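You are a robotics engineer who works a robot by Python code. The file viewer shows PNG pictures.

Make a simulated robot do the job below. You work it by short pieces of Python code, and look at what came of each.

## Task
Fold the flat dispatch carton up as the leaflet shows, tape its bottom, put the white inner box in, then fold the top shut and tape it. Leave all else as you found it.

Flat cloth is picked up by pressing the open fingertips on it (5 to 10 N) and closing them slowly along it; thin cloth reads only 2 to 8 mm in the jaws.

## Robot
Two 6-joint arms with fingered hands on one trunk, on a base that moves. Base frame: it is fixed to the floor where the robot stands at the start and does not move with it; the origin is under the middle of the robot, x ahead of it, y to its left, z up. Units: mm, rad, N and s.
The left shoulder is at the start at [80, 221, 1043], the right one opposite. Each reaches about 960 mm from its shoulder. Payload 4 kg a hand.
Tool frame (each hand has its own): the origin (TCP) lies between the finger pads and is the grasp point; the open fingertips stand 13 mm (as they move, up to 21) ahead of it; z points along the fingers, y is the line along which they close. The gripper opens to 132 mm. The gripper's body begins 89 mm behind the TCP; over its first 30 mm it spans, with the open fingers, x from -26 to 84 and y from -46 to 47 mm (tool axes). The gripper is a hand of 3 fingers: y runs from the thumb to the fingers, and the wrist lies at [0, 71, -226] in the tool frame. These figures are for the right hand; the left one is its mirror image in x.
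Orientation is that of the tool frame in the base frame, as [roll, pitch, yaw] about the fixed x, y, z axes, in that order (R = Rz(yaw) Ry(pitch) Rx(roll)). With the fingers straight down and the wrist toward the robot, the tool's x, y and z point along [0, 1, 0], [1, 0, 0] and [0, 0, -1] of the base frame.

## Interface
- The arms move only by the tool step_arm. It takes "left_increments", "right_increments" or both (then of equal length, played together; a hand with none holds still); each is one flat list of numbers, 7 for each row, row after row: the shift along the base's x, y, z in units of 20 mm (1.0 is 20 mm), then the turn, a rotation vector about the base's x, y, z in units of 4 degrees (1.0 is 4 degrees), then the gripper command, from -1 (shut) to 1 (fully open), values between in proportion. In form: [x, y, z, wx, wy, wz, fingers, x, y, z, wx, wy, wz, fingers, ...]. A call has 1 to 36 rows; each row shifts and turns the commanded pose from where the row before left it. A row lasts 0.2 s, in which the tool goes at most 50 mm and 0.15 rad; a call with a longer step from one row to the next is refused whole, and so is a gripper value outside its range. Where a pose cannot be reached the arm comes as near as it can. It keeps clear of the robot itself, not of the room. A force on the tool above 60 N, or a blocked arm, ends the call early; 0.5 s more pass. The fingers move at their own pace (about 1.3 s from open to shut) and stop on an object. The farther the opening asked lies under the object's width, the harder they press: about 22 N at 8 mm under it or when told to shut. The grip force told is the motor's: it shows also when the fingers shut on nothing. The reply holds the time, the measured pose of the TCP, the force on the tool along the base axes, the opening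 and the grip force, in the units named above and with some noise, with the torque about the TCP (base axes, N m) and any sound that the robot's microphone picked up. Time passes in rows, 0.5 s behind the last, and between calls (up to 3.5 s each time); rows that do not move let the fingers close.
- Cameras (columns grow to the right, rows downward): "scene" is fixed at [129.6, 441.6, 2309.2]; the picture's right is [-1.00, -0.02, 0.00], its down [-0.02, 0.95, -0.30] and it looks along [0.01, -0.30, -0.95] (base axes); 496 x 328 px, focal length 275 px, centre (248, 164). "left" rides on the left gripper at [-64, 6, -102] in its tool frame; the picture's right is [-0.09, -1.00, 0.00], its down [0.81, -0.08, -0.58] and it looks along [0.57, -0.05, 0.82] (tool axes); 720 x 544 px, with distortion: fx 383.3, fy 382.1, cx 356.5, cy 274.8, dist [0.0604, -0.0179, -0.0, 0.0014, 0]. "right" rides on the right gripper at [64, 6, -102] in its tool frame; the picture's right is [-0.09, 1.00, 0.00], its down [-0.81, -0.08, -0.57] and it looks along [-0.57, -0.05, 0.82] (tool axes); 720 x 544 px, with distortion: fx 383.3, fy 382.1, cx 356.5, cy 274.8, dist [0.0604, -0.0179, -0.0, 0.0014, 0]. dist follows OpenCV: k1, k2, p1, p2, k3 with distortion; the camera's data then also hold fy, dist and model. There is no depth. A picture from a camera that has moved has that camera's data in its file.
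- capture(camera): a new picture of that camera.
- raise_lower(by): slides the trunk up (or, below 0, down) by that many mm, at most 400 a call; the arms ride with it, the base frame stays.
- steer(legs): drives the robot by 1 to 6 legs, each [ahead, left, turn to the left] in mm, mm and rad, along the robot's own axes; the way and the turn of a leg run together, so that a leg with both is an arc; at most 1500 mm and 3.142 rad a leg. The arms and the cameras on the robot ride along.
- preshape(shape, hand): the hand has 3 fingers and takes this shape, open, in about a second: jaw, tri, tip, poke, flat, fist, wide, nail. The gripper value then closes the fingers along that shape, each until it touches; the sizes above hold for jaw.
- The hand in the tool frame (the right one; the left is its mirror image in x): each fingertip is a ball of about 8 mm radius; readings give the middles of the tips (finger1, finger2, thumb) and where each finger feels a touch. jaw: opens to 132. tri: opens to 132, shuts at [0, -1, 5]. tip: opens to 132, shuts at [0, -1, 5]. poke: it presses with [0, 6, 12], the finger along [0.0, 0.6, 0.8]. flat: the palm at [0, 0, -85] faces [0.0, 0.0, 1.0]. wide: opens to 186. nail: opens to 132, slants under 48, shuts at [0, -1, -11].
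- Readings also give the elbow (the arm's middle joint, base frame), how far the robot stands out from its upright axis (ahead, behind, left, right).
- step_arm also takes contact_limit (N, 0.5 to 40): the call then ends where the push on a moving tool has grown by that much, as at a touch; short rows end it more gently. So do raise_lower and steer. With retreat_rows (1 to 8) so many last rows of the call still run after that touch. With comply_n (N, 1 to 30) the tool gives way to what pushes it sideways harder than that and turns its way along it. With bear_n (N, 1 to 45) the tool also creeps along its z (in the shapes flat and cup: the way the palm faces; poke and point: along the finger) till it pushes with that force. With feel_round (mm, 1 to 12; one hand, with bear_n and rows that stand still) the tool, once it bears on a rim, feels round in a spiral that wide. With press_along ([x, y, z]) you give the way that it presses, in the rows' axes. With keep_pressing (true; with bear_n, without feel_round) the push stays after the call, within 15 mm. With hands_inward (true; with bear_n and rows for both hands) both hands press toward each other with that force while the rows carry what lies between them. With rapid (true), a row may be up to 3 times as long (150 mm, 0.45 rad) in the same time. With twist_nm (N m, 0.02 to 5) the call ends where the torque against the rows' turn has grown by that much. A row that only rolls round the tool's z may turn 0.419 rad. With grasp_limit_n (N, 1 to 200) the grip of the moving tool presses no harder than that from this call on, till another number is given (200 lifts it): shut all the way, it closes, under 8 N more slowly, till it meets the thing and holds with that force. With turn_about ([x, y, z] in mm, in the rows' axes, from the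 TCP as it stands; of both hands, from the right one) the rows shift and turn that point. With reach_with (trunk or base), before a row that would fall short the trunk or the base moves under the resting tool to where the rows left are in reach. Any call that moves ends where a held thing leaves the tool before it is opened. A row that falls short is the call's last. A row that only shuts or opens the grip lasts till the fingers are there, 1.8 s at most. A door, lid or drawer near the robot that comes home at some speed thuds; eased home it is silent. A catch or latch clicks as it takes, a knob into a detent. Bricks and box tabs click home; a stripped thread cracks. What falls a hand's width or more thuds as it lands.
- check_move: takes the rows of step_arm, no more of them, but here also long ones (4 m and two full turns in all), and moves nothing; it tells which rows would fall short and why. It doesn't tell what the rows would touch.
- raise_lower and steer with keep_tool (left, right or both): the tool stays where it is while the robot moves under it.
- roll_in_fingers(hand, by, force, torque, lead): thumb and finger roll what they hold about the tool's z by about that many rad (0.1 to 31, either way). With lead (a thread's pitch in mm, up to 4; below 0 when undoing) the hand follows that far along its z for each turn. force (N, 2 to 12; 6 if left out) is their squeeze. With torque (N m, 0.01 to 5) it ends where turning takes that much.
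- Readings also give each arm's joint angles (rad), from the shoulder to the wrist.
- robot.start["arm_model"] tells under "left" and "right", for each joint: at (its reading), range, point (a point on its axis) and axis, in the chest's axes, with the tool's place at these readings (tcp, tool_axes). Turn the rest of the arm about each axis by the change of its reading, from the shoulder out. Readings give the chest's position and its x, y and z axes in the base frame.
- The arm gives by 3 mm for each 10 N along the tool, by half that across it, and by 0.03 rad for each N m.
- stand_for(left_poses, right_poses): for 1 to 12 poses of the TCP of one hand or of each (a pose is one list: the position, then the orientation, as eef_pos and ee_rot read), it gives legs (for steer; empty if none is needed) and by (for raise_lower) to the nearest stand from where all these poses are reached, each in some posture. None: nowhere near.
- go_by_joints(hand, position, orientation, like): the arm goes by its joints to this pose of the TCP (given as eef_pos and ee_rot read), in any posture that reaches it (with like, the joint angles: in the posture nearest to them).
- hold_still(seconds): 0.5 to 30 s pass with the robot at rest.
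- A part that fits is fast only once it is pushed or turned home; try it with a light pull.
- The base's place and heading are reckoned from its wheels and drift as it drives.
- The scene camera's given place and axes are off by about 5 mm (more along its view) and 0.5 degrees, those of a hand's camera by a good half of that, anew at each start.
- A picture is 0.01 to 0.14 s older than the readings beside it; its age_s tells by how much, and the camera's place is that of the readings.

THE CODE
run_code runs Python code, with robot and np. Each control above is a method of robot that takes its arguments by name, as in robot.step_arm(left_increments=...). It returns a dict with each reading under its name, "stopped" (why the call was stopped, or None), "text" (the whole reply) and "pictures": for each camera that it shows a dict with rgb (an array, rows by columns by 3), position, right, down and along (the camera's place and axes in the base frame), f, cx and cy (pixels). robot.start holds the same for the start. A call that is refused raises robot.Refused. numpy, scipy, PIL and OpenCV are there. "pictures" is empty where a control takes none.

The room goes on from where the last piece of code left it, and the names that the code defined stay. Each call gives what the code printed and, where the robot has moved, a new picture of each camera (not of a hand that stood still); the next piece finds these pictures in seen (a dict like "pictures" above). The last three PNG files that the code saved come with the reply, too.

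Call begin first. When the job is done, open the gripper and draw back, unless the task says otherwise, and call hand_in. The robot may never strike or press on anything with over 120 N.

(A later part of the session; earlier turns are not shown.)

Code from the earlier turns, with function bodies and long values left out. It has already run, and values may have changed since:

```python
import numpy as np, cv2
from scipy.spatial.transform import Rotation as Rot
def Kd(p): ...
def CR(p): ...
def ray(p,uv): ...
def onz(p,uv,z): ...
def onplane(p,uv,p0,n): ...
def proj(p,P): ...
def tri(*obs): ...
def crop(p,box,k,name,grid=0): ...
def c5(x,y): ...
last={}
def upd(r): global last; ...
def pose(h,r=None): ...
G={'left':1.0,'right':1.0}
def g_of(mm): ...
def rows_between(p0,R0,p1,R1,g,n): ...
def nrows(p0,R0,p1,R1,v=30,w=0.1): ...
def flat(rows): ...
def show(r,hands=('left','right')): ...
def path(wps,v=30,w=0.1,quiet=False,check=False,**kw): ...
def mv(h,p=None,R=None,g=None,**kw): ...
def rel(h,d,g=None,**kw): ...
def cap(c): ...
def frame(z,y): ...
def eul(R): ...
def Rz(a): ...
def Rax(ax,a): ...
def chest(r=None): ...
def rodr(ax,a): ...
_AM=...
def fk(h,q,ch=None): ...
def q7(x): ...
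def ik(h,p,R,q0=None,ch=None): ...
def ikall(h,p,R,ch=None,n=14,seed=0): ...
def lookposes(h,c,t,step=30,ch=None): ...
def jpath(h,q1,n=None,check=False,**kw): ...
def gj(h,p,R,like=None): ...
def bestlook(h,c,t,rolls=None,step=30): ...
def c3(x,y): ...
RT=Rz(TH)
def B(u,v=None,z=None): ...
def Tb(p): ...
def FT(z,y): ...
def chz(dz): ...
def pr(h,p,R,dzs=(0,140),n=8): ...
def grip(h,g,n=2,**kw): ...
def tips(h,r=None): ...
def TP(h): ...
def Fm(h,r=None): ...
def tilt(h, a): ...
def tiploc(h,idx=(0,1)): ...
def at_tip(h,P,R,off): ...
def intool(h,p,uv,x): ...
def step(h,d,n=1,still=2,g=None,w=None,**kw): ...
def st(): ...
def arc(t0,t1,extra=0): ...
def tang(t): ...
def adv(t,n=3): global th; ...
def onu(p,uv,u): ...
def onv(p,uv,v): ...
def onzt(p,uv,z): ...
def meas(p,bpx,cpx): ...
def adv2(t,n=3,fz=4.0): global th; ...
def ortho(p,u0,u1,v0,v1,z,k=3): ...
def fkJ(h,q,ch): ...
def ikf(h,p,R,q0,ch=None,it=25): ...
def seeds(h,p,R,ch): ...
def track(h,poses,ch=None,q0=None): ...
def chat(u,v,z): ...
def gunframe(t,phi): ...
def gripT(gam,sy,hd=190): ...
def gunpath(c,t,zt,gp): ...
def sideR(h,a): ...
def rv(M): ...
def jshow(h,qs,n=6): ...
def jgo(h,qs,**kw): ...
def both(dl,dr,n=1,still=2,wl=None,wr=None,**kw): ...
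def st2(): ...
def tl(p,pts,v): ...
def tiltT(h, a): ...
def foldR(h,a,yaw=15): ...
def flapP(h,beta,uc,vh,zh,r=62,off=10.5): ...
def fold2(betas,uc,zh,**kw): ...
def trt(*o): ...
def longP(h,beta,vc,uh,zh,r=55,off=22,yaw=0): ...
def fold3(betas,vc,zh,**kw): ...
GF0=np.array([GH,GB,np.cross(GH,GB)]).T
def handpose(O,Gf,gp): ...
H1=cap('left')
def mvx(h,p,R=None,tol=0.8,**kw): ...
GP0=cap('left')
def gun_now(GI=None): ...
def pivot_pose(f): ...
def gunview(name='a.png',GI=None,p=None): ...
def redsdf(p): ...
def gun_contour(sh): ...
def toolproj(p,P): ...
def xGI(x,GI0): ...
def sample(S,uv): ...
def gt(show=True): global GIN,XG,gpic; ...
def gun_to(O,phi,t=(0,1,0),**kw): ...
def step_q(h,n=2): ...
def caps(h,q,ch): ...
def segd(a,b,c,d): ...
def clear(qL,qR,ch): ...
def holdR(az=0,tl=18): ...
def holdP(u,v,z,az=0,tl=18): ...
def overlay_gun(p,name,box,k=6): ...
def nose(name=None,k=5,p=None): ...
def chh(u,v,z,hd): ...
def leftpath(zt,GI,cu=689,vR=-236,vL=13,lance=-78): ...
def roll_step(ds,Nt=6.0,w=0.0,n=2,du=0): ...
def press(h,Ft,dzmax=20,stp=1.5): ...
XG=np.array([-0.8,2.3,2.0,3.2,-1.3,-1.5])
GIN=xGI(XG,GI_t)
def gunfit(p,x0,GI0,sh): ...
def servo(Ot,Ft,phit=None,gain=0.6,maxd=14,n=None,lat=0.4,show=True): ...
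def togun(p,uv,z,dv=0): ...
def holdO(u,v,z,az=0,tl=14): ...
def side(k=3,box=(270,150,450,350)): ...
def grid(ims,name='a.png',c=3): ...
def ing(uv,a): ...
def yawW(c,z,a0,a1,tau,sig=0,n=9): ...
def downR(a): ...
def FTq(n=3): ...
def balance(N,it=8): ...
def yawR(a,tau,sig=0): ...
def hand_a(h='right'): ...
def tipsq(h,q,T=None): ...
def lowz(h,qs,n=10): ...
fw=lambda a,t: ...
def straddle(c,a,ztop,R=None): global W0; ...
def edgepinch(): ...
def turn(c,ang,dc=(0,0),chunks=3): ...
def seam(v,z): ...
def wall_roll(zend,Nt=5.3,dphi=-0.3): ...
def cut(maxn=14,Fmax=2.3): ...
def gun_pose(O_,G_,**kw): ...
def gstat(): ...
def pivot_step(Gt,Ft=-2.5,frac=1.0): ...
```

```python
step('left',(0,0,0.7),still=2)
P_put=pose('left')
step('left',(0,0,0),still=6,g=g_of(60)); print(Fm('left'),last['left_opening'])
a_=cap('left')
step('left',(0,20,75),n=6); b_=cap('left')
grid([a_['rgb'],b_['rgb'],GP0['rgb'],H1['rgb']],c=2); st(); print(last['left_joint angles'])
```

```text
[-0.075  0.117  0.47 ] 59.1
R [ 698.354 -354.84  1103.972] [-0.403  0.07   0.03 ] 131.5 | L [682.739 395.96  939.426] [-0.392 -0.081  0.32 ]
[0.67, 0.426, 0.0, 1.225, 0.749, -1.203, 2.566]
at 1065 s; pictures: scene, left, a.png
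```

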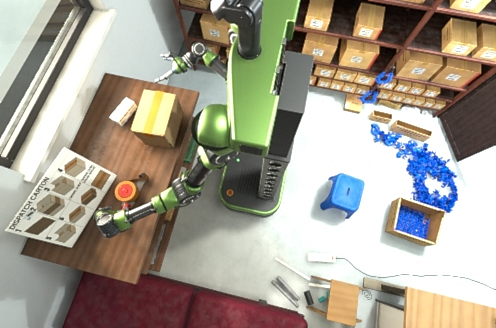

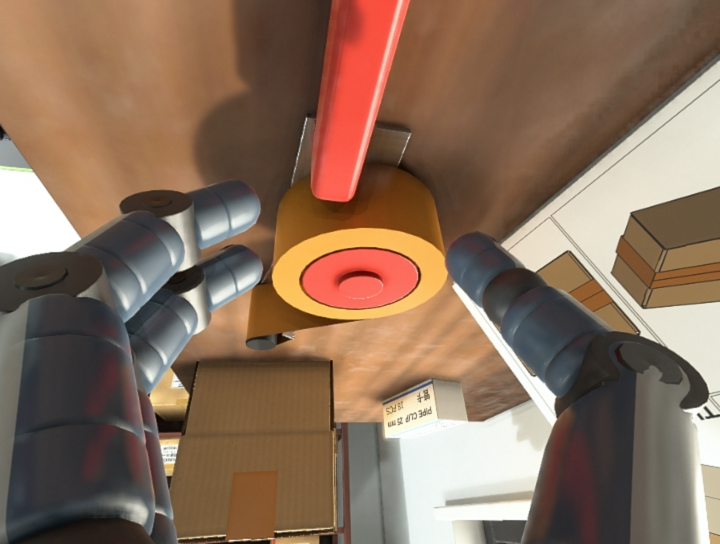

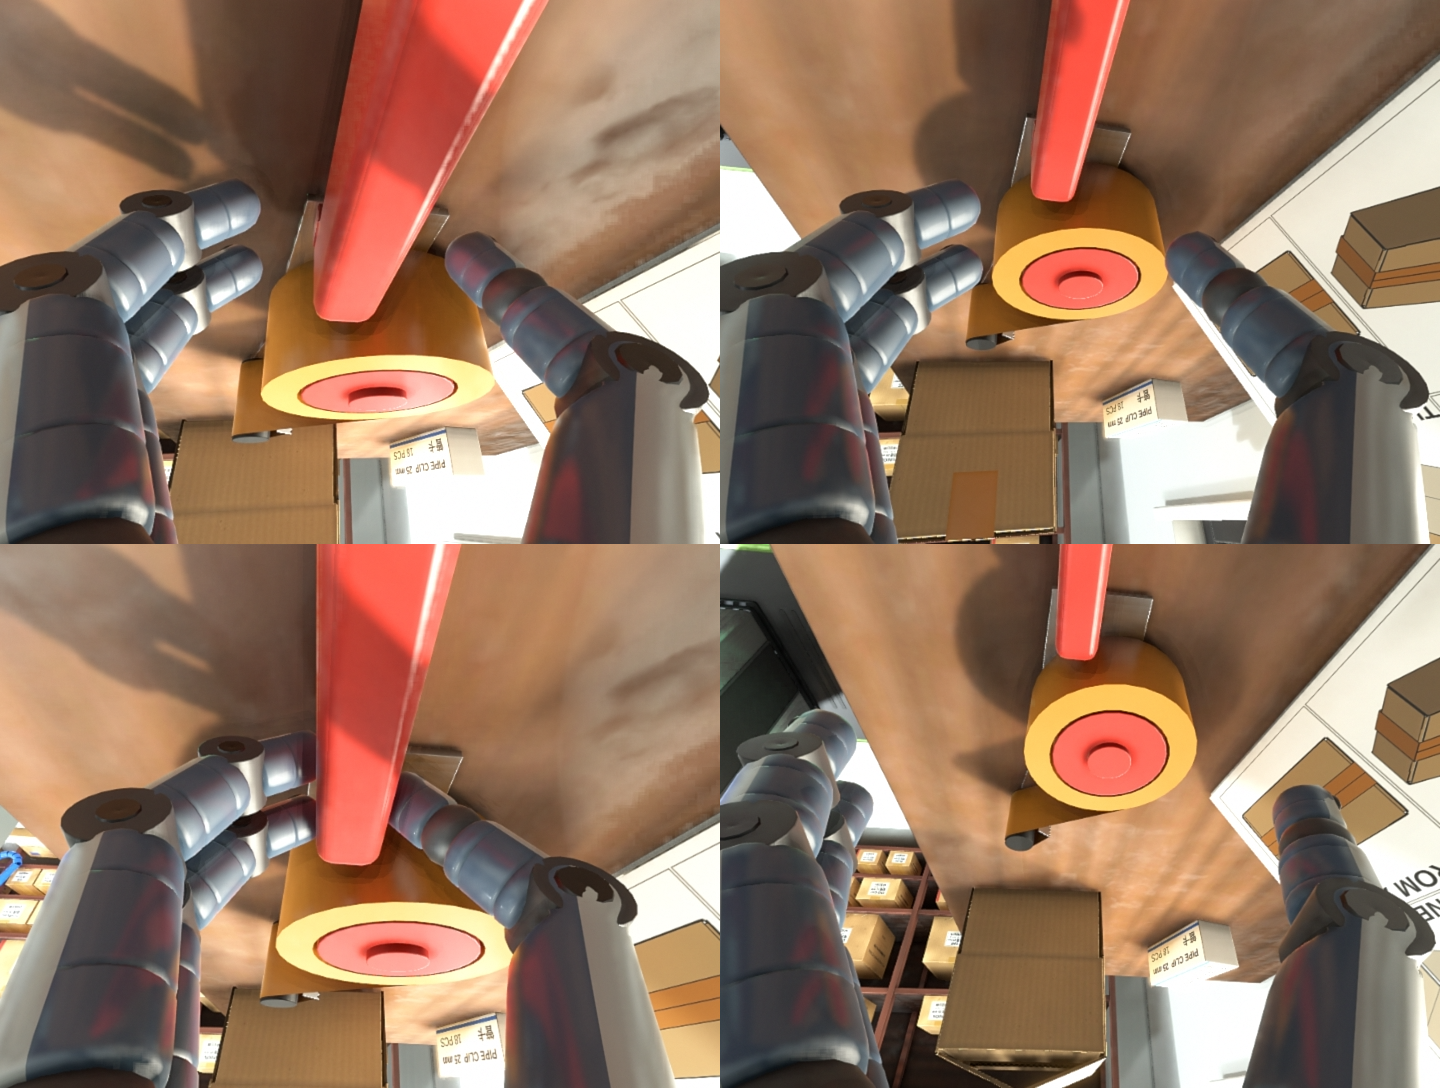

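```python
print(onzt(b_,(360,285),898).round(1),onzt(b_,(261,342),895.5).round(1),onzt(b_,(368,20),885).round(1),onzt(b_,(334,195),885).round(1))
print(onzt(H1,(389,217),898).round(1),onzt(H1,(299,299),895.5).round(1))
for uv in ((197,361),(332,361)): print('flap foot',onzt(b_,uv,839).round(1))
for h in ('left','right'):
    m=_AM[h]; print(h,'j6 axis in tool',(m['R'].T@m['ax'][6]).round(3),'pt',(m['R'].T@(m['pt'][6]-m['tcp'])).round(0))
CY=3.7
def flipP(h,a,c,beta=0,off=13,yaw=CY,half=124.5):
    sg=1 if h=='right' else -1
    R=RT@Rz(yaw)@RT.T@sideR(h,a)@Rax((1,0,0),beta)
    return (B(np.array(c,float)+Rz(yaw)@[0,-sg*(half+off),0]),R)
for cz in (1300,1400,1486):
  ch=chat(134,-76,cz)
  for beta in (0,-15,15,30):
    s_=''
    for h in ('left','right'):
        s_+=h[0]+':'
        q0=np.array([0.3,0.4,0,1.2,-2.1,1.5,1.0])*(np.array([1,1,1,1,1,1,1]) if h=='right' else np.array([1,1,1,1,-1,1,-1]))
        q,e,m=ikf(h,*flipP(h,-60,(683,-111,1010),beta),q0,ch); ok={}
        for dirn in (1,-1):
            qq=q.copy(); lim=-60
            for a in range(-60,-60+dirn*200,dirn*10):
                qq,e,m=ikf(h,*flipP(h,a,(683,-111,1010),beta),qq,ch)
                if e>1 or m<0.03: break
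                lim=a
            s_+='%d(%s) '%(lim,qq[[4,5,6]].round(1))
    print(cz,beta,s_)
```

```text
[742.2 299.7 898. ] [679.4 197.  895.5] [719.6 439.9 885. ] [718.5 362.2 885. ]
[738.8 307.7 898. ] [676.3 201.8 895.5]
flap foot [587.5 -12.8 839. ]
flap foot [762.   -6.3 839. ]
left j6 axis in tool [ 0.     0.643 -0.766] pt [   0.   26. -172.]
right j6 axis in tool [-0.    -0.643  0.766] pt [  -0.   26. -172.]
1300 0 l:-60([4.2 1.4 1. ]) -60([4.2 1.4 1. ]) r:-20([-2.2  2.   1.5]) -180([-0.8  2.  -1.4]) 
1300 -15 l:-60([4.4 1.5 0.8]) -60([4.4 1.5 0.8]) r:-20([-1.9  2.   1.5]) -190([-1.   2.  -1.5]) 
1300 15 l:-60([3.9 1.3 1.2]) -60([3.9 1.3 1.2]) r:-30([-2.4  2.   1.5]) -180([-0.6  2.1 -1.5]) 
1300 30 l:-60([3.6 1.2 1.4]) -60([3.6 1.2 1.4]) r:-30([-2.6  2.1  1.5]) -180([-0.4  2.2 -1.5]) 
1400 0 l:-60([4.3 1.2 0.7]) -60([4.3 1.2 0.7]) r:0([-2.3  2.1  1.5]) -170([-1.   2.1 -1.6]) 
1400 -15 l:-60([4.5 1.4 0.6]) -60([4.5 1.4 0.6]) r:0([-2.1  2.   1.5]) -170([-1.1  2.  -1.5]) 
1400 15 l:-60([4.  1.1 0.9]) -60([4.  1.1 0.9]) r:-10([-2.5  2.   1.5]) -160([-0.7  2.1 -1.5]) 
1400 30 l:-60([3.6 0.9 1.2]) -60([3.6 0.9 1.2]) r:-10([-2.8  2.1  1.5]) -160([-0.5  2.3 -1.6]) 
1486 0 l:-60([4.4 1.1 0.5]) -60([4.4 1.1 0.5]) r:20([-2.4  2.   1.5]) -130([-1.1  1.8 -1.3]) 
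1486 -15 l:-60([4.5 1.3 0.3]) -60([4.5 1.3 0.3]) r:30([-2.2  2.   1.6]) -150([-1.3  2.  -1.6]) 
1486 15 l:-60([4.2 0.9 0.7]) -60([4.2 0.9 0.7]) r:10([-2.6  2.   1.5]) -130([-0.9  1.9 -1.5]) 
1486 30 l:-60([3.8 0.7 1.1]) -60([3.8 0.7 1.1]) r:0([-2.8  2.   1.4]) -130([-0.6  1.8 -1.4])
at 1065 s; pictures: none, as the robot has not moved
```

```python
qg=np.array([0.3,0.4,0,1.2,1.1,-1.4,-2.4])
for cz in (1440,1486,1530):
  ch=chat(134,-76,cz)
  for h in ('left','right'):
    W=[flipP(h,-55,(680,-111,961),off=60),flipP(h,-55,(680,-111,961))]+[flipP(h,a,(680,-111,1005)) for a in (-55,-30,0,20,35)]+[flipP(h,35,(685,-111,928)),flipP(h,35,(685,-111,928),off=50),flipP(h,-55,(685,-111,935),off=50),flipP(h,35,(660,-111,905))]
    m,Q=track(h,W,ch,qg); print(cz,h,round(m,2),Q[:,5].round(2),Q[:,6].round(1),Q[:,3].round(1))
ch=chest()
QS={}
for h in ('left','right'):
    P=flipP(h,-55,(660,-111,1120),off=110); QS[h],e,m=ikf(h,*P,qg); print(h,QS[h].round(2),e,m)
qL1,e,m=ikf('left',B(640,330,1130),pose('left')[1],last['left_joint angles']); print(qL1,m)
jshow('left',[qL1,QS['left']],9); jshow('right',[QS['right']],7)
```

```text
1440 left -0.07 [-1.26 -1.16 -1.21 -1.45 -1.76 -1.95 -2.08 -1.91 -1.95 -1.21 -1.89] [-2.6 -2.6 -2.4 -2.  -1.6 -1.4 -1.2 -1.4 -1.5 -2.7 -1.4] [1.4 1.4 1.6 1.6 1.5 1.4 1.3 0.9 0.9 1.3 0.9]
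1440 right -5 [-1.45 -1.38 -1.43 -1.62 -1.89 -2.06 -2.17 -1.72] [-2.8 -2.7 -2.6 -2.2 -1.8 -1.6 -1.5 -1.8] [ 1.   1.1  1.3  1.3  1.2  1.   0.9 -0. ]
1486 left 0.02 [-1.21 -1.11 -1.16 -1.37 -1.67 -1.86 -1.99 -1.75 -1.77 -1.16 -1.73] [-2.8 -2.7 -2.6 -2.1 -1.7 -1.5 -1.3 -1.6 -1.6 -2.9 -1.6] [1.2 1.2 1.4 1.4 1.3 1.2 1.1 0.6 0.5 1.1 0.6]
1486 right -5 [-1.39 -1.33 -1.38 -1.54 -1.78 -1.94 -2.03 -1.71] [-3.  -2.9 -2.7 -2.3 -1.9 -1.7 -1.6 -1.9] [0.8 0.9 1.1 1.1 1.  0.8 0.7 0.1]
1530 left -5 [-1.17 -1.07 -1.11 -1.29 -1.58 -1.76 -1.88 -1.57] [-2.9 -2.9 -2.7 -2.3 -1.8 -1.6 -1.4 -1.8] [1.  1.  1.2 1.2 1.1 1.  0.9 0.1]
1530 right -5 [-1.29] [-3.3] [0.3]
left [ 0.49  0.09  0.    1.71  1.16 -1.51 -2.37] 0.0036496769284929515 0.5020311991985018
right [ 0.6   0.33  0.    1.38  1.2  -1.67 -2.53] 0.005021136023076965 0.33608731871771025
[ 0.654  0.285  0.     1.989  0.685 -1.673  2.986] 0.015486980932292393
   [716. 396. 976.] wr [ 620.  477. 1176.] el [ 352.  262. 1160.]
   [ 710.  388. 1000.] wr [ 615.  471. 1200.] el [ 348.  258. 1156.]
   [ 703.  380. 1024.] wr [ 607.  464. 1223.] el [ 344.  254. 1153.]
   [ 694.  372. 1047.] wr [ 598.  455. 1246.] el [ 339.  250. 1150.]
   [ 683.  362. 1069.] wr [ 587.  446. 1268.] el [ 335.  246. 1147.]
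   [ 670.  352. 1090.] wr [ 575.  435. 1290.] el [ 330.  242. 1145.]
   [ 656.  341. 1111.] wr [ 561.  423. 1311.] el [ 326.  238. 1142.]
   [ 640.  330. 1130.] wr [ 546.  410. 1332.] el [ 321.  234. 1139.]
   [ 657.  363. 1103.] wr [ 553.  404. 1311.] el [ 316.  226. 1136.]
   [ 698.  381. 1100.] wr [ 559.  398. 1290.] el [ 311.  219. 1133.]
   [ 745.  370. 1118.] wr [ 564.  390. 1269.] el [ 305.  212. 1130.]
   [ 776.  328. 1148.] wr [ 568.  383. 1248.] el [ 299.  205. 1127.]
   [ 776.  267. 1174.] wr [ 571.  374. 1226.] el [ 293.  199. 1125.]
   [ 744.  202. 1183.] wr [ 573.  365. 1204.] el [ 286.  193. 1123.]
   [ 693.  152. 1165.] wr [ 573.  355. 1182.] el [ 280.  187. 1120.]
   [ 645.  123. 1120.] wr [ 573.  344. 1161.] el [ 273.  181. 1119.]
   [ 723. -338. 1132.] wr [ 516. -441. 1179.] el [ 212. -294. 1112.]
   [ 739. -334. 1155.] wr [ 543. -465. 1170.] el [ 241. -310. 1113.]
   [ 736. -325. 1168.] wr [ 568. -491. 1163.] el [ 270. -326. 1118.]
   [ 719. -319. 1166.] wr [ 592. -518. 1159.] el [ 297. -344. 1125.]
   [ 696. -324. 1149.] wr [ 613. -546. 1159.] el [ 322. -363. 1135.]
   [ 675. -345. 1120.] wr [ 632. -574. 1161.] el [ 346. -383. 1147.]
at 1065 s; pictures: none, as the robot has not moved
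```

```python
def stage1(h,A0=-66,n=7):
    W=[flipP(h,A0,(682,-111,961),off=55),flipP(h,A0,(682,-111,961))]
    for th in np.linspace(0,90,n):
        t=np.radians(th); f=min(1,th/45)
        W.append(flipP(h,A0+th,(682,-111+16*f,839+122*np.cos(t)+89*np.sin(t)+12),yaw=CY*(1-f)))
    W+=[flipP(h,A0+90,(682,-95,928),yaw=0),flipP(h,A0+90,(682,-95,928),off=45,yaw=0)]
    W+=[flipP(h,A0+45,(682,-95,933),off=45,yaw=0),flipP(h,A0,(682,-95,933),off=45,yaw=0)]
    for th in np.linspace(0,90,n):
        t=np.radians(th); W.append(flipP(h,A0+th,(682-25*th/90,-95,839+94*np.cos(t)+66*np.sin(t)+12),yaw=0))
    W+=[flipP(h,A0+90,(657,-95,905),yaw=0),flipP(h,A0+90,(657,-95,905),off=50,yaw=0)]
    return W
for cz in (1420,1440,1460):
  for h in ('left','right'):
    m,Q=track(h,stage1(h),chat(134,-76,cz),qg); print(cz,h,round(m,2),'j5',Q[:,5].min().round(2),'j6',Q[:,6].min().round(2),'j3',Q[:,3].min().round(2),len(Q))
```

```text
1420 left 0.08 j5 -1.93 j6 -2.91 j3 0.92 22
1420 right 0.04 j5 -1.96 j6 -2.95 j3 0.84 22
1440 left 0.02 j5 -1.88 j6 -2.98 j3 0.81 22
1440 right -0.02 j5 -1.91 j6 -3.02 j3 0.71 22
1460 left -0.06 j5 -1.82 j6 -3.06 j3 0.67 22
1460 right -0.09 j5 -1.85 j6 -3.1 j3 0.53 22
at 1065 s; pictures: none, as the robot has not moved
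```

```python
qL1[6]=2.4; G['left']=g_of(50); G['right']=g_of(50)
ok=jgo('left',[qL1,QS['left']]) and jgo('right',[QS['right']])
r=upd(robot.raise_lower(by=-61)); print(r['chest position'])
A0=-63
r=path({h:[flipP(h,A0,(682,-111,968),off=60)] for h in ('left','right')},v=20); st2()
for h in ('left','right'): print(tips(h).round(1).tolist(),last[h+'_joint angles'])
```

```text
left at [ 644.034  122.037 1116.9  ] [0.494, 0.089, 0.0, 1.71, 1.169, -1.508, -2.372]
right at [ 672.641 -346.496 1118.6  ] [0.6, 0.321, 0.0, 1.408, 1.206, -1.677, -2.519]
[115.3, -103.4, 1426.4]
left pos [669.3 -63.1 967.5] rot [ 1.58 -1.1  -0.15] F [0.0, -0.4, -1.2] open 49.9 gf 0.0
right pos [ 617.3 -429.9  967.6] rot [1.572 1.102 3.003] F [-0.6, -0.3, 0.0] open 50.1 gf 0.1
  > left joints allow a turn about the tool's z of: [0.175, -1.396]
  > right joints allow a turn about the tool's z of: [1.396, 0.0]
  > stops so far: 1
R [ 691.652 -295.787  967.6  ] [-0.527 -0.415  0.   ] | L [668.19   73.937 967.5  ] [ 0.081 -0.392 -1.2  ]
[[633.5, 66.4, 972.2], [644.8, 68.0, 993.1], [698.7, 71.2, 952.4]] [0.368, 0.087, 0.0, 1.436, 1.272, -1.243, -2.724]
[[656.8, -293.6, 971.7], [667.0, -292.7, 992.2], [722.3, -289.8, 952.1]] [0.497, 0.309, 0.0, 1.14, 1.286, -1.449, -2.868]
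at 1093 s; pictures: scene, right, left
```

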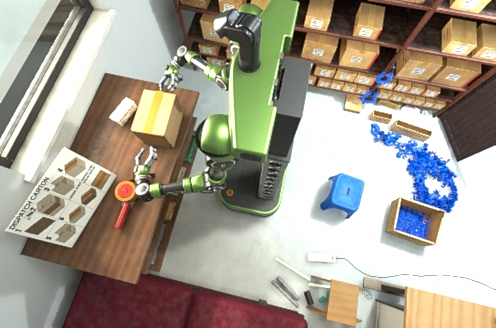

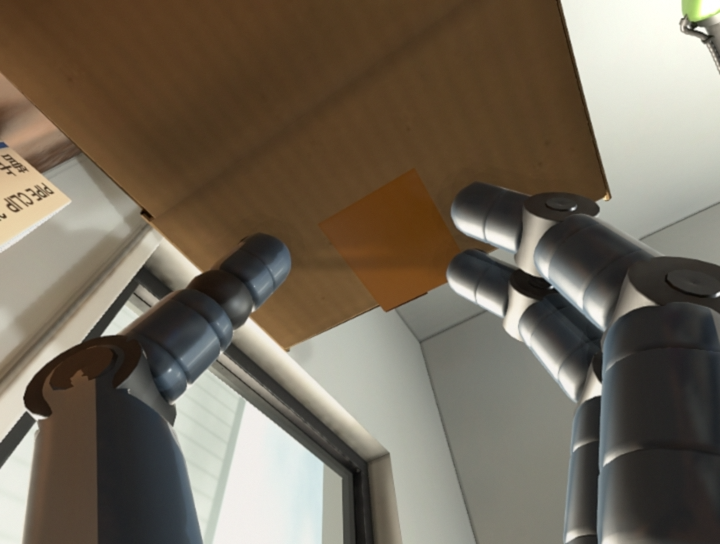

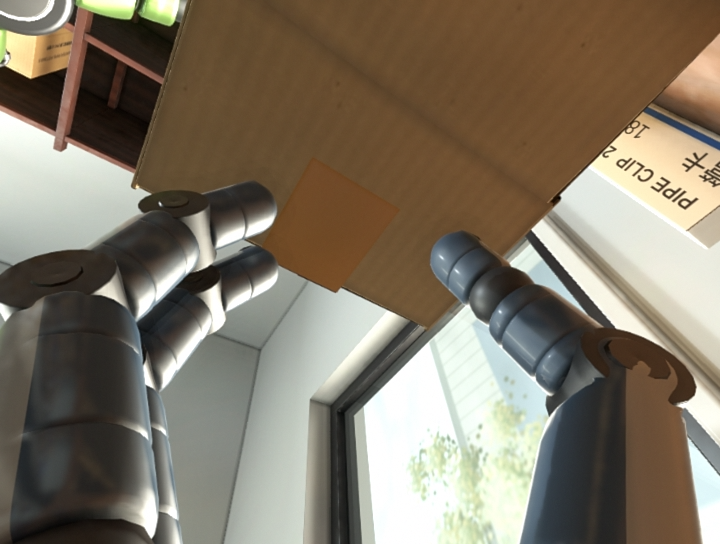

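```python
pL,pR=seen['left'],seen['right']
print([onv(pL,uv,13).round(0).tolist() for uv in ((316,157),(399,210),(336,292),(134,186),(427,328),(555,200))])
print([onv(pR,uv,-235.5).round(0).tolist() for uv in ((415,168),(320,220),(386,310),(608,197),(288,350),(148,215))])
r=path({h:[flipP(h,A0,(681,-111,968),off=22)] for h in ('left','right')},v=12,quiet=True); both((0,0,0),(0,0,0),still=4)
F0={h:Fm(h).copy() for h in ('left','right')}
def sq(ax): return (Fm('left')-F0['left'])@ax, -(Fm('right')-F0['right'])@ax
AX=Rz(CY)@[0,1,0]
def squeeze(ax,N=9,maxn=25):
    for k in range(maxn):
        a,b=sq(ax)
        if min(a,b)>N: break
        d=1.5 if min(a,b)<1.5 else 0.7
        both(-ax*d,ax*d,still=3)
    print('sq',np.round(sq(ax),1),'gap',np.linalg.norm(TP('left')-TP('right')).round(1),TP('left').round(1),TP('right').round(1),[[t is not None for t in (last.get(h+'_touch') or [None]*3)] for h in ('left','right')])
squeeze(AX)
```

```text
[[652.0, 13.0, 966.0], [697.0, 13.0, 968.0], [696.0, 13.0, 1026.0], [592.0, 13.0, 1018.0], [757.0, 13.0, 1023.0], [757.0, 13.0, 927.0]]
[[663.0, -236.0, 974.0], [711.0, -235.0, 971.0], [712.0, -235.0, 1034.0], [596.0, -236.0, 1035.0], [773.0, -235.0, 1028.0], [772.0, -235.0, 928.0]]
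sq [10.4 10.6] gap 275.8 [673.7  26.4 968.5] [ 690.9 -248.9  969.5] [[True, True, True], [True, True, True]]
at 1106 s; pictures: scene, right, left
```

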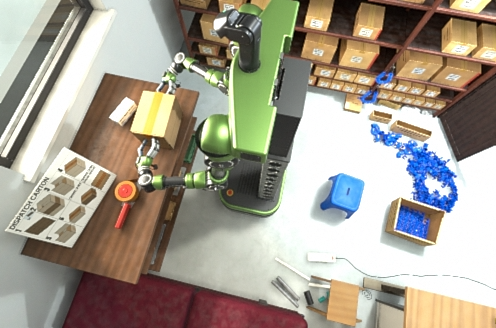

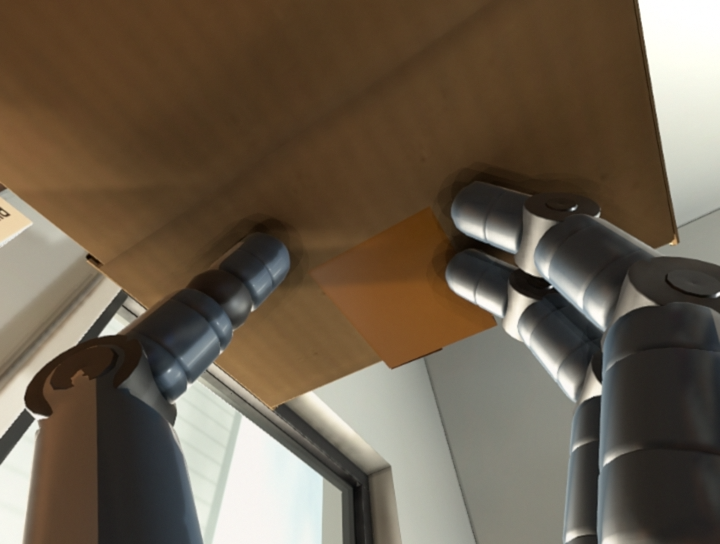

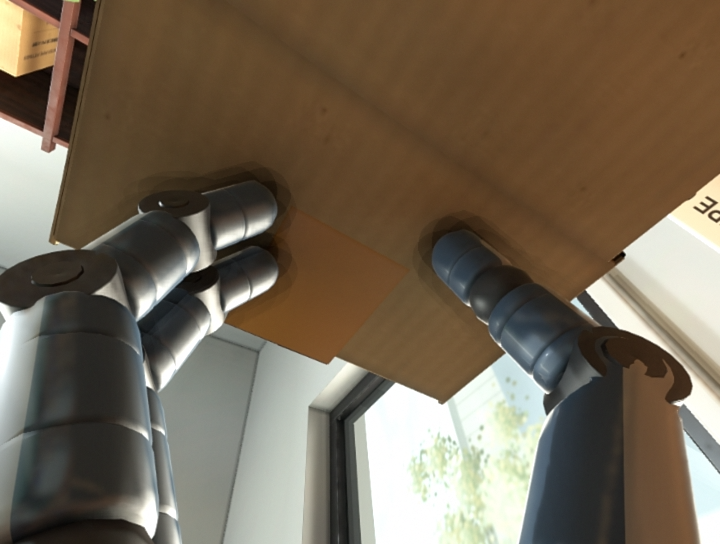

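```python
def mid(): return (TP('left')+TP('right'))/2
def axis(): a=TP('left')-TP('right'); return a/np.linalg.norm(a)
def carry(ct,roll=0,yaw=0,N=10,show=True):
    c=mid(); ax=axis(); Rn=Rz(yaw)@Rax(ax,roll) if roll else Rz(yaw)
    w=Rot.from_matrix(Rn).as_rotvec(degrees=True); dc=np.array(ct,float)-c
    e=float(np.clip((N-np.mean(sq(ax)))*0.15,-0.8,0.8)) if N else 0
    d={h:dc+(Rz(yaw)-np.eye(3))@(TP(h)-c)+s_*e*ax for h,s_ in (('left',-1),('right',1))}
    n=max(2,int(max(np.linalg.norm(dc)/8,np.linalg.norm(w)/2.5)))
    r=both(d['left'],d['right'],n=n,still=3,wl=w,wr=w)
    if show: print(mid().round(1),'sq',np.round(sq(axis()),1),'Fz %.1f'%sum(Fm(h)[2]-F0[h][2] for h in F0),[[int(t is not None) for t in (last.get(h+'_touch') or [None]*3)] for h in ('left','right')],'j5',last['left_joint angles'][5],last['right_joint angles'][5])
    return r
carry((682,-111,990)); carry((682,-100,1005),0,-3.7)
for th in (22,45,68):
    t=np.radians(th); carry((682,-95,max(839+129*np.cos(t)+89*np.sin(t)+14,1008 if th<50 else 0)),22.5)
carry((682,-95,948),22.5)
```

```text
[ 682.7 -109.6  989.7] sq [ 9.9 10.4] Fz -1.2 [[1, 0, 1], [1, 1, 1]] j5 -1.148 -1.391
[ 681.6 -100.2 1004. ] sq [8.9 8.7] Fz -1.2 [[1, 0, 1], [1, 1, 1]] j5 -1.241 -1.346
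[ 682.6  -94.7 1008.1] sq [10.8 10.7] Fz -1.1 [[1, 1, 0], [1, 1, 1]] j5 -1.438 -1.508
[ 681.5  -95.4 1009.3] sq [ 9.9 10.1] Fz -1.2 [[1, 1, 1], [1, 1, 1]] j5 -1.662 -1.719
[682.7 -94.5 983.2] sq [10.8 10.8] Fz -1.8 [[1, 1, 1], [1, 1, 1]] j5 -1.838 -1.887
[680.  -95.5 948.6] sq [9.3 9.5] Fz -1.6 [[1, 1, 1], [1, 1, 1]] j5 -1.965 -2.007
at 1120 s; pictures: scene, right, left
```

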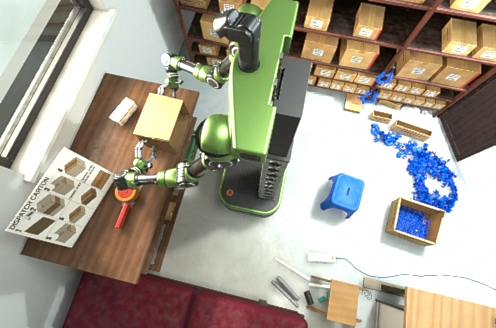

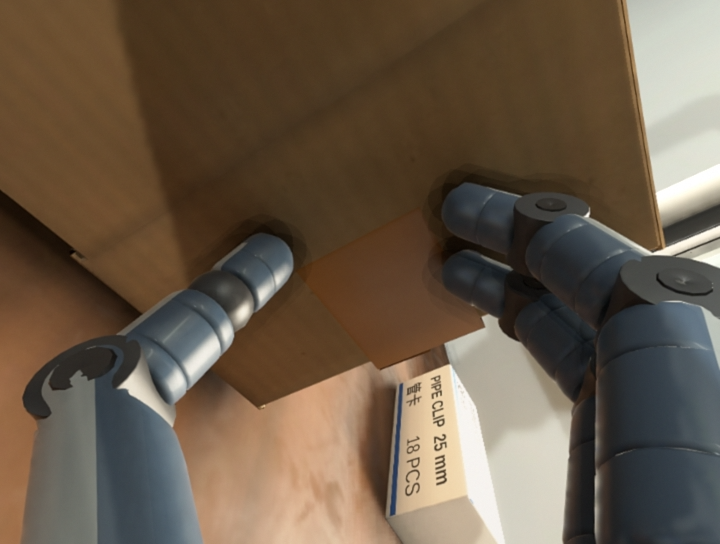

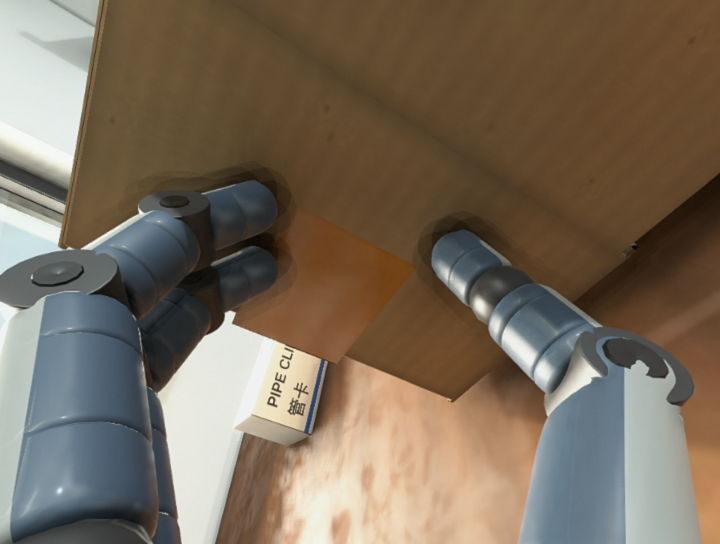

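```python
def setdown(zmin):
    for k in range(20):
        Fz=sum(Fm(h)[2]-F0[h][2] for h in F0)
        if Fz>0.3 or mid()[2]<zmin: break
        d=-4 if mid()[2]>zmin+14 else -1.5
        both((0,0,d),(0,0,d),still=3)
    print('down at',mid().round(1),'Fz %.1f'%Fz,np.round(sq(axis()),1))
setdown(921)
cm=mid(); ax=axis(); print(ax)
both(ax*6,-ax*6,n=3); both(ax*26,-ax*26,n=3)
yaw_=np.degrees(np.arctan2(-ax[0],ax[1])); print(yaw_)
r=path({h:[flipP(h,a,(cm[0]+5,cm[1],933),off=45,yaw=yaw_) for a in (0,-30,A0)] for h in ('left','right')},v=20); st2()
for h in ('left','right'): print(tips(h).round(1).tolist(),last[h+'_joint angles'])
```

```text
down at [682.3 -96.1 932. ] Fz 1.8 [8.7 8.8]
[ 0.007  1.    -0.007]
STOP stopped in row 5 (right hand): the held thing left the tool; the commanded pose is now the measured one
-0.4049730899605158
left pos [689.4 -67.  933.2] rot [ 1.593 -1.105 -0.235] F [0.2, 0.2, -0.7] open 50.5 gf 0.1
right pos [ 618.7 -399.4  933. ] rot [1.566 1.101 2.923] F [-0.3, 0.3, -0.6] open 50.2 gf 0.0
  > left joints allow a turn about the tool's z of: [0.0, -1.745]
  > right joints allow a turn about the tool's z of: [1.571, 0.0]
  > stops so far: 1
R [ 686.838 -265.637  933.   ] [-0.355  0.233 -0.6  ] | L [688.663  74.194 933.2  ] [ 0.155  0.236 -0.7  ]
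[[654.2, 68.6, 937.5], [664.9, 67.8, 958.1], [719.1, 70.0, 917.4]] [0.347, 0.215, 0.0, 1.169, 1.314, -1.255, -2.885]
[[651.0, -260.4, 937.0], [662.7, -261.1, 958.6], [717.5, -261.3, 917.6]] [0.456, 0.234, 0.0, 1.136, 1.316, -1.319, -2.909]
at 1132 s; pictures: scene, right, left
```

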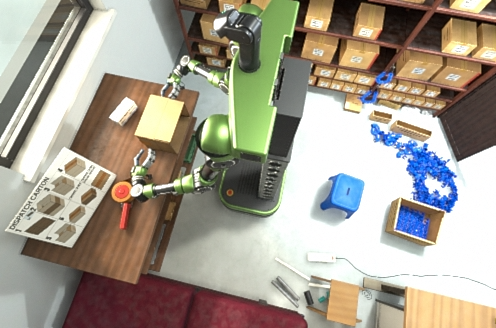

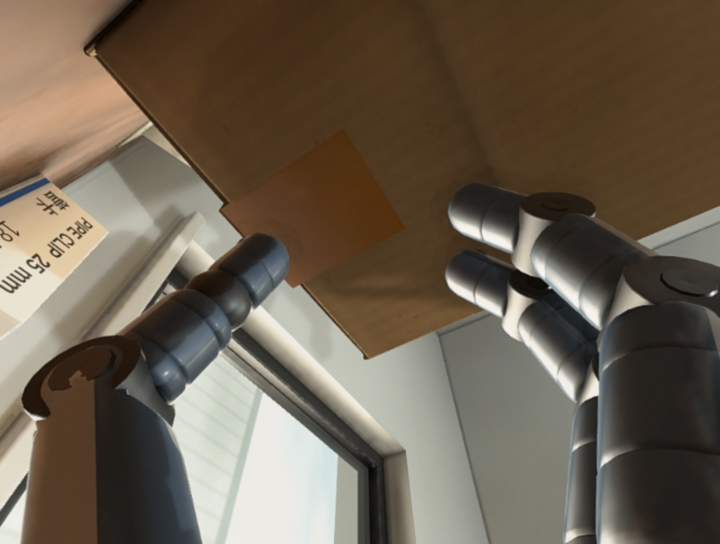

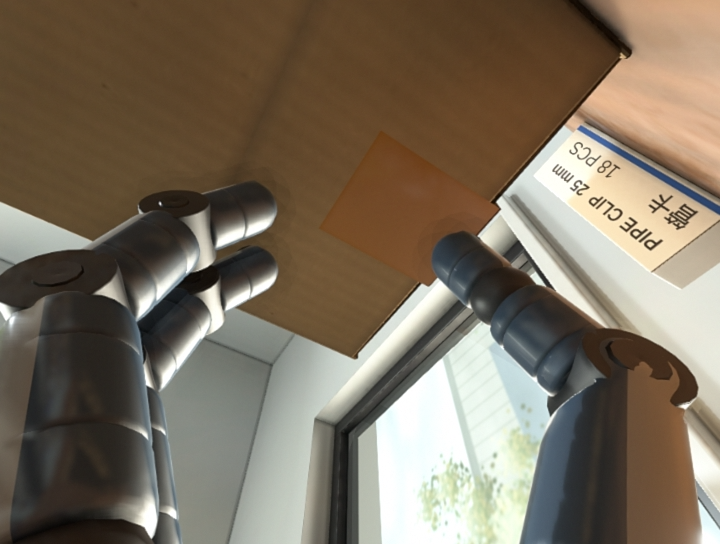

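```python
pL,pR=seen['left'],seen['right']
print([onv(pL,uv,28.5).round(0).tolist() for uv in ((629,56),(355,358),(300,40),(240,175),(381,131),(321,228))])
print([onv(pR,uv,-220.5).round(0).tolist() for uv in ((86,52),(365,359),(425,30),(490,180),(343,130),(405,228))])
r=path({h:[flipP(h,A0,(690,cm[1],931),off=21,yaw=yaw_)] for h in ('left','right')},v=12,quiet=True); both((0,0,0),(0,0,0),still=4)
F0={h:Fm(h).copy() for h in ('left','right')}
squeeze(axis())
```

```text
[[739.0, 29.0, 844.0], [739.0, 28.0, 1014.0], [644.0, 28.0, 896.0], [645.0, 28.0, 950.0], [683.0, 28.0, 906.0], [684.0, 29.0, 953.0]]
[[735.0, -220.0, 841.0], [735.0, -220.0, 1015.0], [639.0, -220.0, 894.0], [639.0, -220.0, 953.0], [678.0, -220.0, 906.0], [677.0, -220.0, 954.0]]
sq [9.  9.2] gap 274.3 [691.7  41.6 930. ] [ 689.3 -232.7  930.2] [[True, True, True], [True, True, True]]
at 1145 s; pictures: scene, right, left
```

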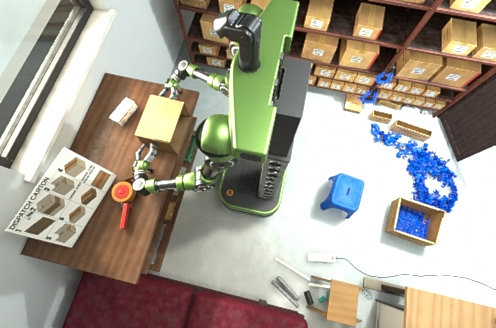

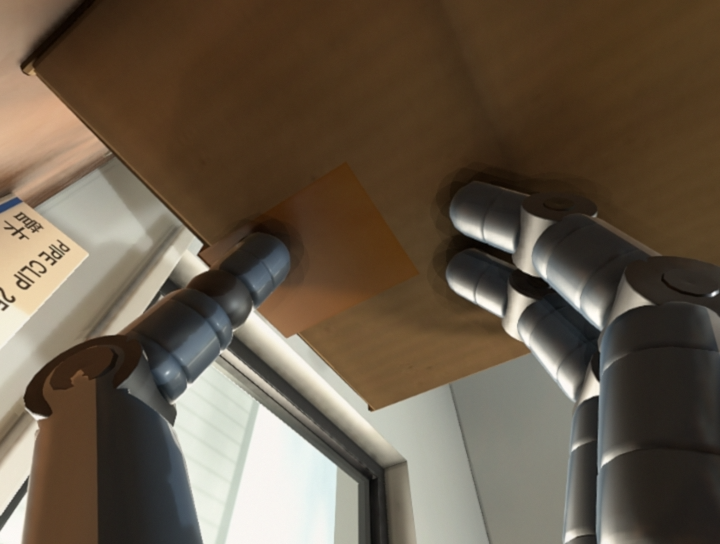

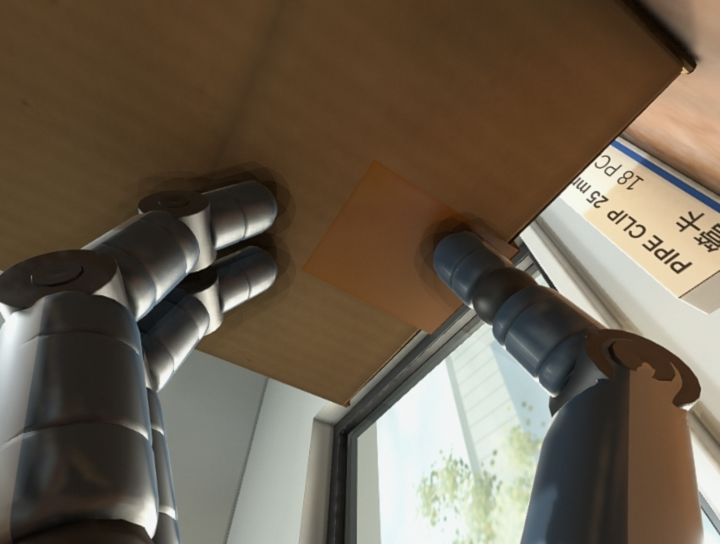

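```python
ax=axis(); both(ax*6,-ax*6,n=3); both(ax*4,-ax*4,n=2)
G['left']=G['right']=g_of(34)
r=path({h:[flipP(h,A0,(677.5,cm[1],931),off=21,yaw=yaw_)] for h in ('left','right')},v=12,quiet=True); both((0,0,0),(0,0,0),still=5)
F0={h:Fm(h).copy() for h in ('left','right')}
squeeze(axis())
for h in ('left','right'): print(tips(h).round(1).tolist())
```

```text
sq [9.1 9.1] gap 274.6 [678.3  42.1 931. ] [ 675.  -232.5  929.9] [[True, True, False], [True, True, True]]
[[651.6, 37.9, 931.4], [661.7, 36.8, 954.7], [701.7, 37.8, 919.3]]
[[647.0, -227.2, 930.3], [657.7, -226.4, 951.8], [697.9, -229.0, 918.4]]
at 1159 s; pictures: scene, right, left
```

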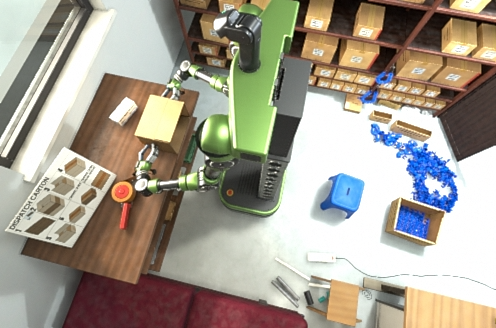

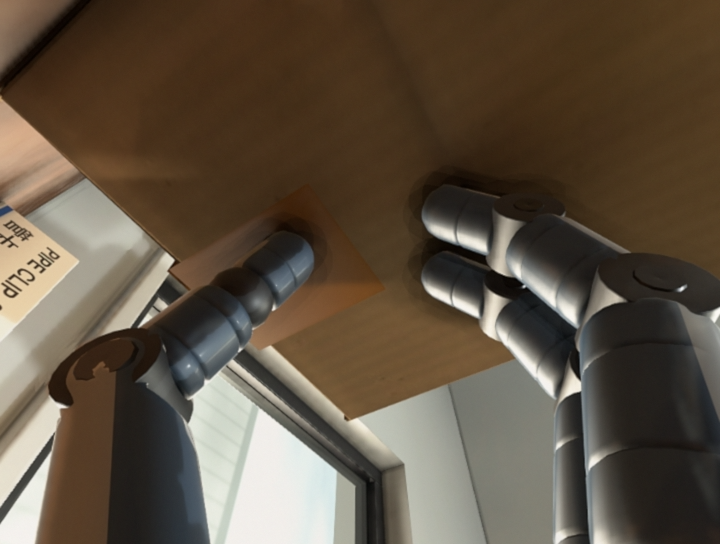

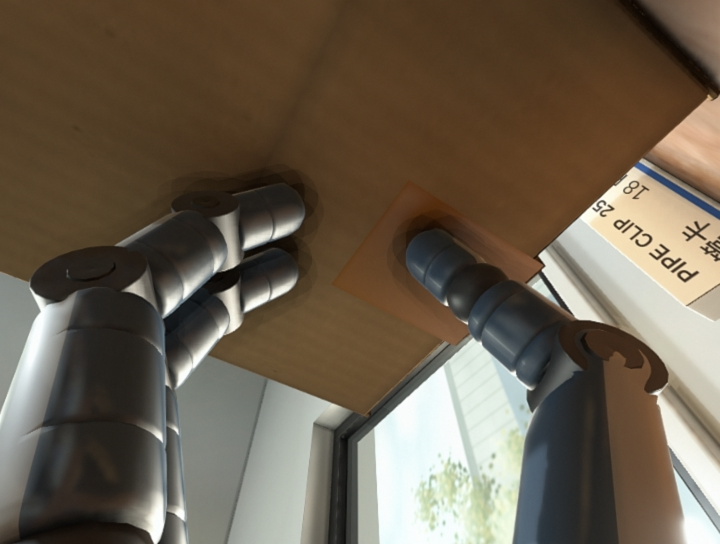

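```python
carry((677,-96,950))
for th,z in ((22,965),(45,965),(68,950),(90,925)):
    carry((672,-100,z),22.5)
```

```text
[677.3 -96.9 950.4] sq [11.2 11. ] Fz -0.8 [[1, 1, 1], [1, 1, 1]] j5 -1.21 -1.283
[673.4 -99.1 965.6] sq [12.7 12.7] Fz -1.1 [[1, 1, 1], [1, 1, 1]] j5 -1.381 -1.452
[ 671.3 -100.9  962.8] sq [10.1  9.8] Fz -0.9 [[1, 1, 1], [1, 1, 1]] j5 -1.59 -1.653
[671.7 -99.5 950.2] sq [10.8 10.2] Fz -1.3 [[1, 1, 1], [1, 1, 1]] j5 -1.78 -1.836
[ 672.  -100.8  924.9] sq [9.1 9.1] Fz -0.5 [[1, 1, 1], [1, 1, 1]] j5 -1.92 -1.967
at 1172 s; pictures: scene, right, left
```

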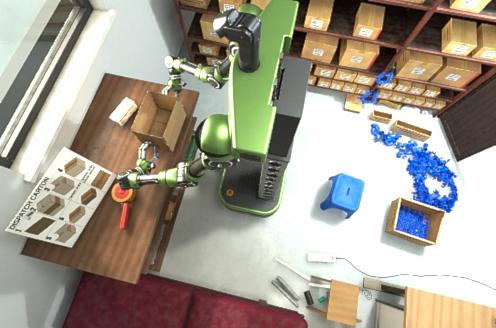

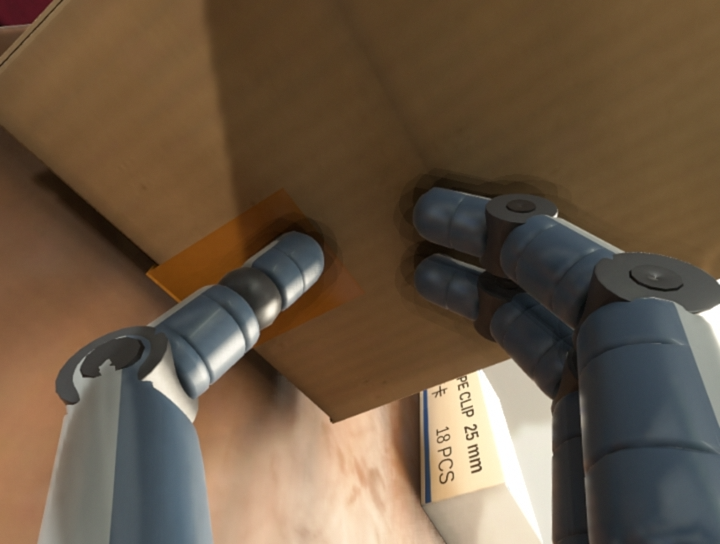

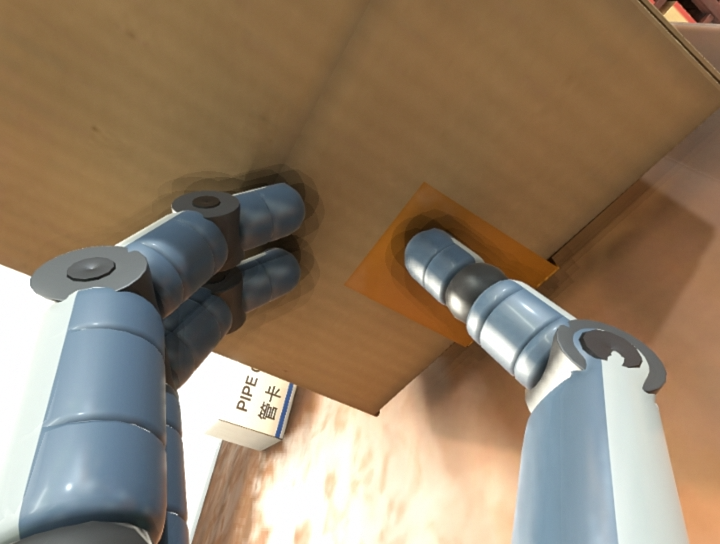

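```python
carry((672,-140,921))
for k in range(20):
    fl,fr=[Fm(h)[2]-F0[h][2] for h in ('left','right')]
    if fl+fr>0.3 or mid()[2]<899: break
    both((0,0,-1.8),(0,0,-1.8),still=3); print(mid().round(1),round(fl,1),round(fr,1),Tb(last['left_ft_torque']).round(2))
print(mid(),fl,fr,Tb(last['left_ft_torque']).round(2),Tb(last['right_ft_torque']).round(2))
```

```text
[ 672.5 -140.1  921.4] sq [7.8 8.4] Fz -0.8 [[1, 1, 1], [1, 1, 1]] j5 -1.869 -1.977
[ 671.9 -140.1  920. ] -1.0 0.2 [-0.03  0.01 -0.05]
[ 671.6 -140.7  917.6] -1.1 0.3 [ 0.05  0.02 -0.03]
[ 671.7 -140.1  916.2] -0.8 0.1 [ 0.08 -0.02 -0.04]
[ 671.6 -140.3  915. ] -0.9 0.3 [ 0.19  0.02 -0.11]
[ 671.9 -139.7  912.6] -1.0 0.3 [-0.1  -0.    0.09]
[ 671.949 -139.741  912.55 ] 0.21000000000000002 1.4600000000000002 [-0.1  -0.    0.09] [-0.01  0.04  0.02]
at 1179 s; pictures: scene, right, left
```

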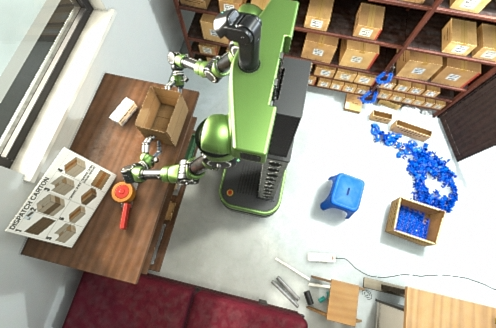

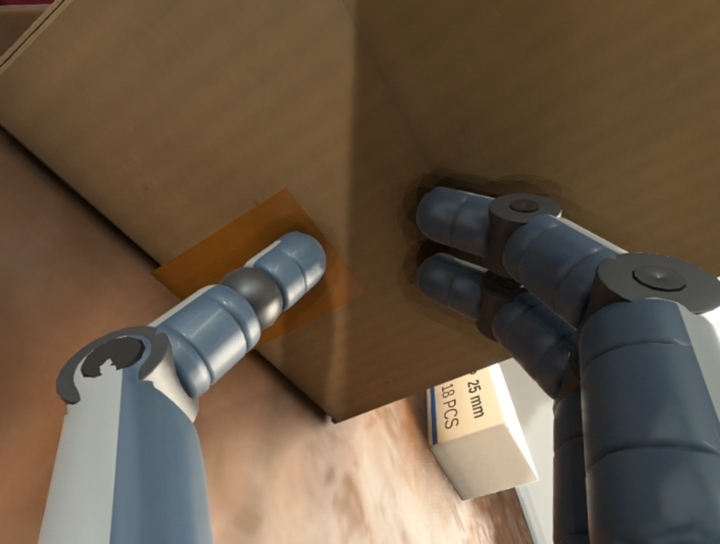

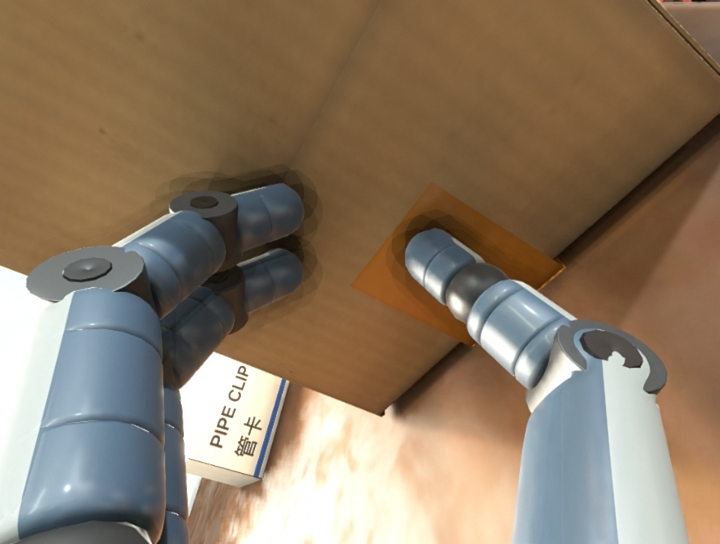

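```python
both((0,0,-0.8),(0,0,-0.8),still=2)
ax=axis(); cm=mid(); print(cm,ax)
both(ax*5,-ax*5,n=3); both(ax*12+[0,0,4],-ax*12,n=3)
r=upd(robot.raise_lower(by=150)); print(r['chest position'],r['stopped']); st2()
crop(cap('scene'),(90,60,210,180),8,'a.png')
```

```text
[ 671.755 -140.036  912.25 ] [0.019 1.    0.003]
[117.1, -103.6, 1576.7] None
R [ 669.25  -292.155 1060.3  ] [-0.429 -0.395 -0.8  ] | L [ 675.965    9.27  1064.7  ] [ 0.044 -0.706  0.5  ]
at 1185 s; pictures: scene, right, left, a.png
```

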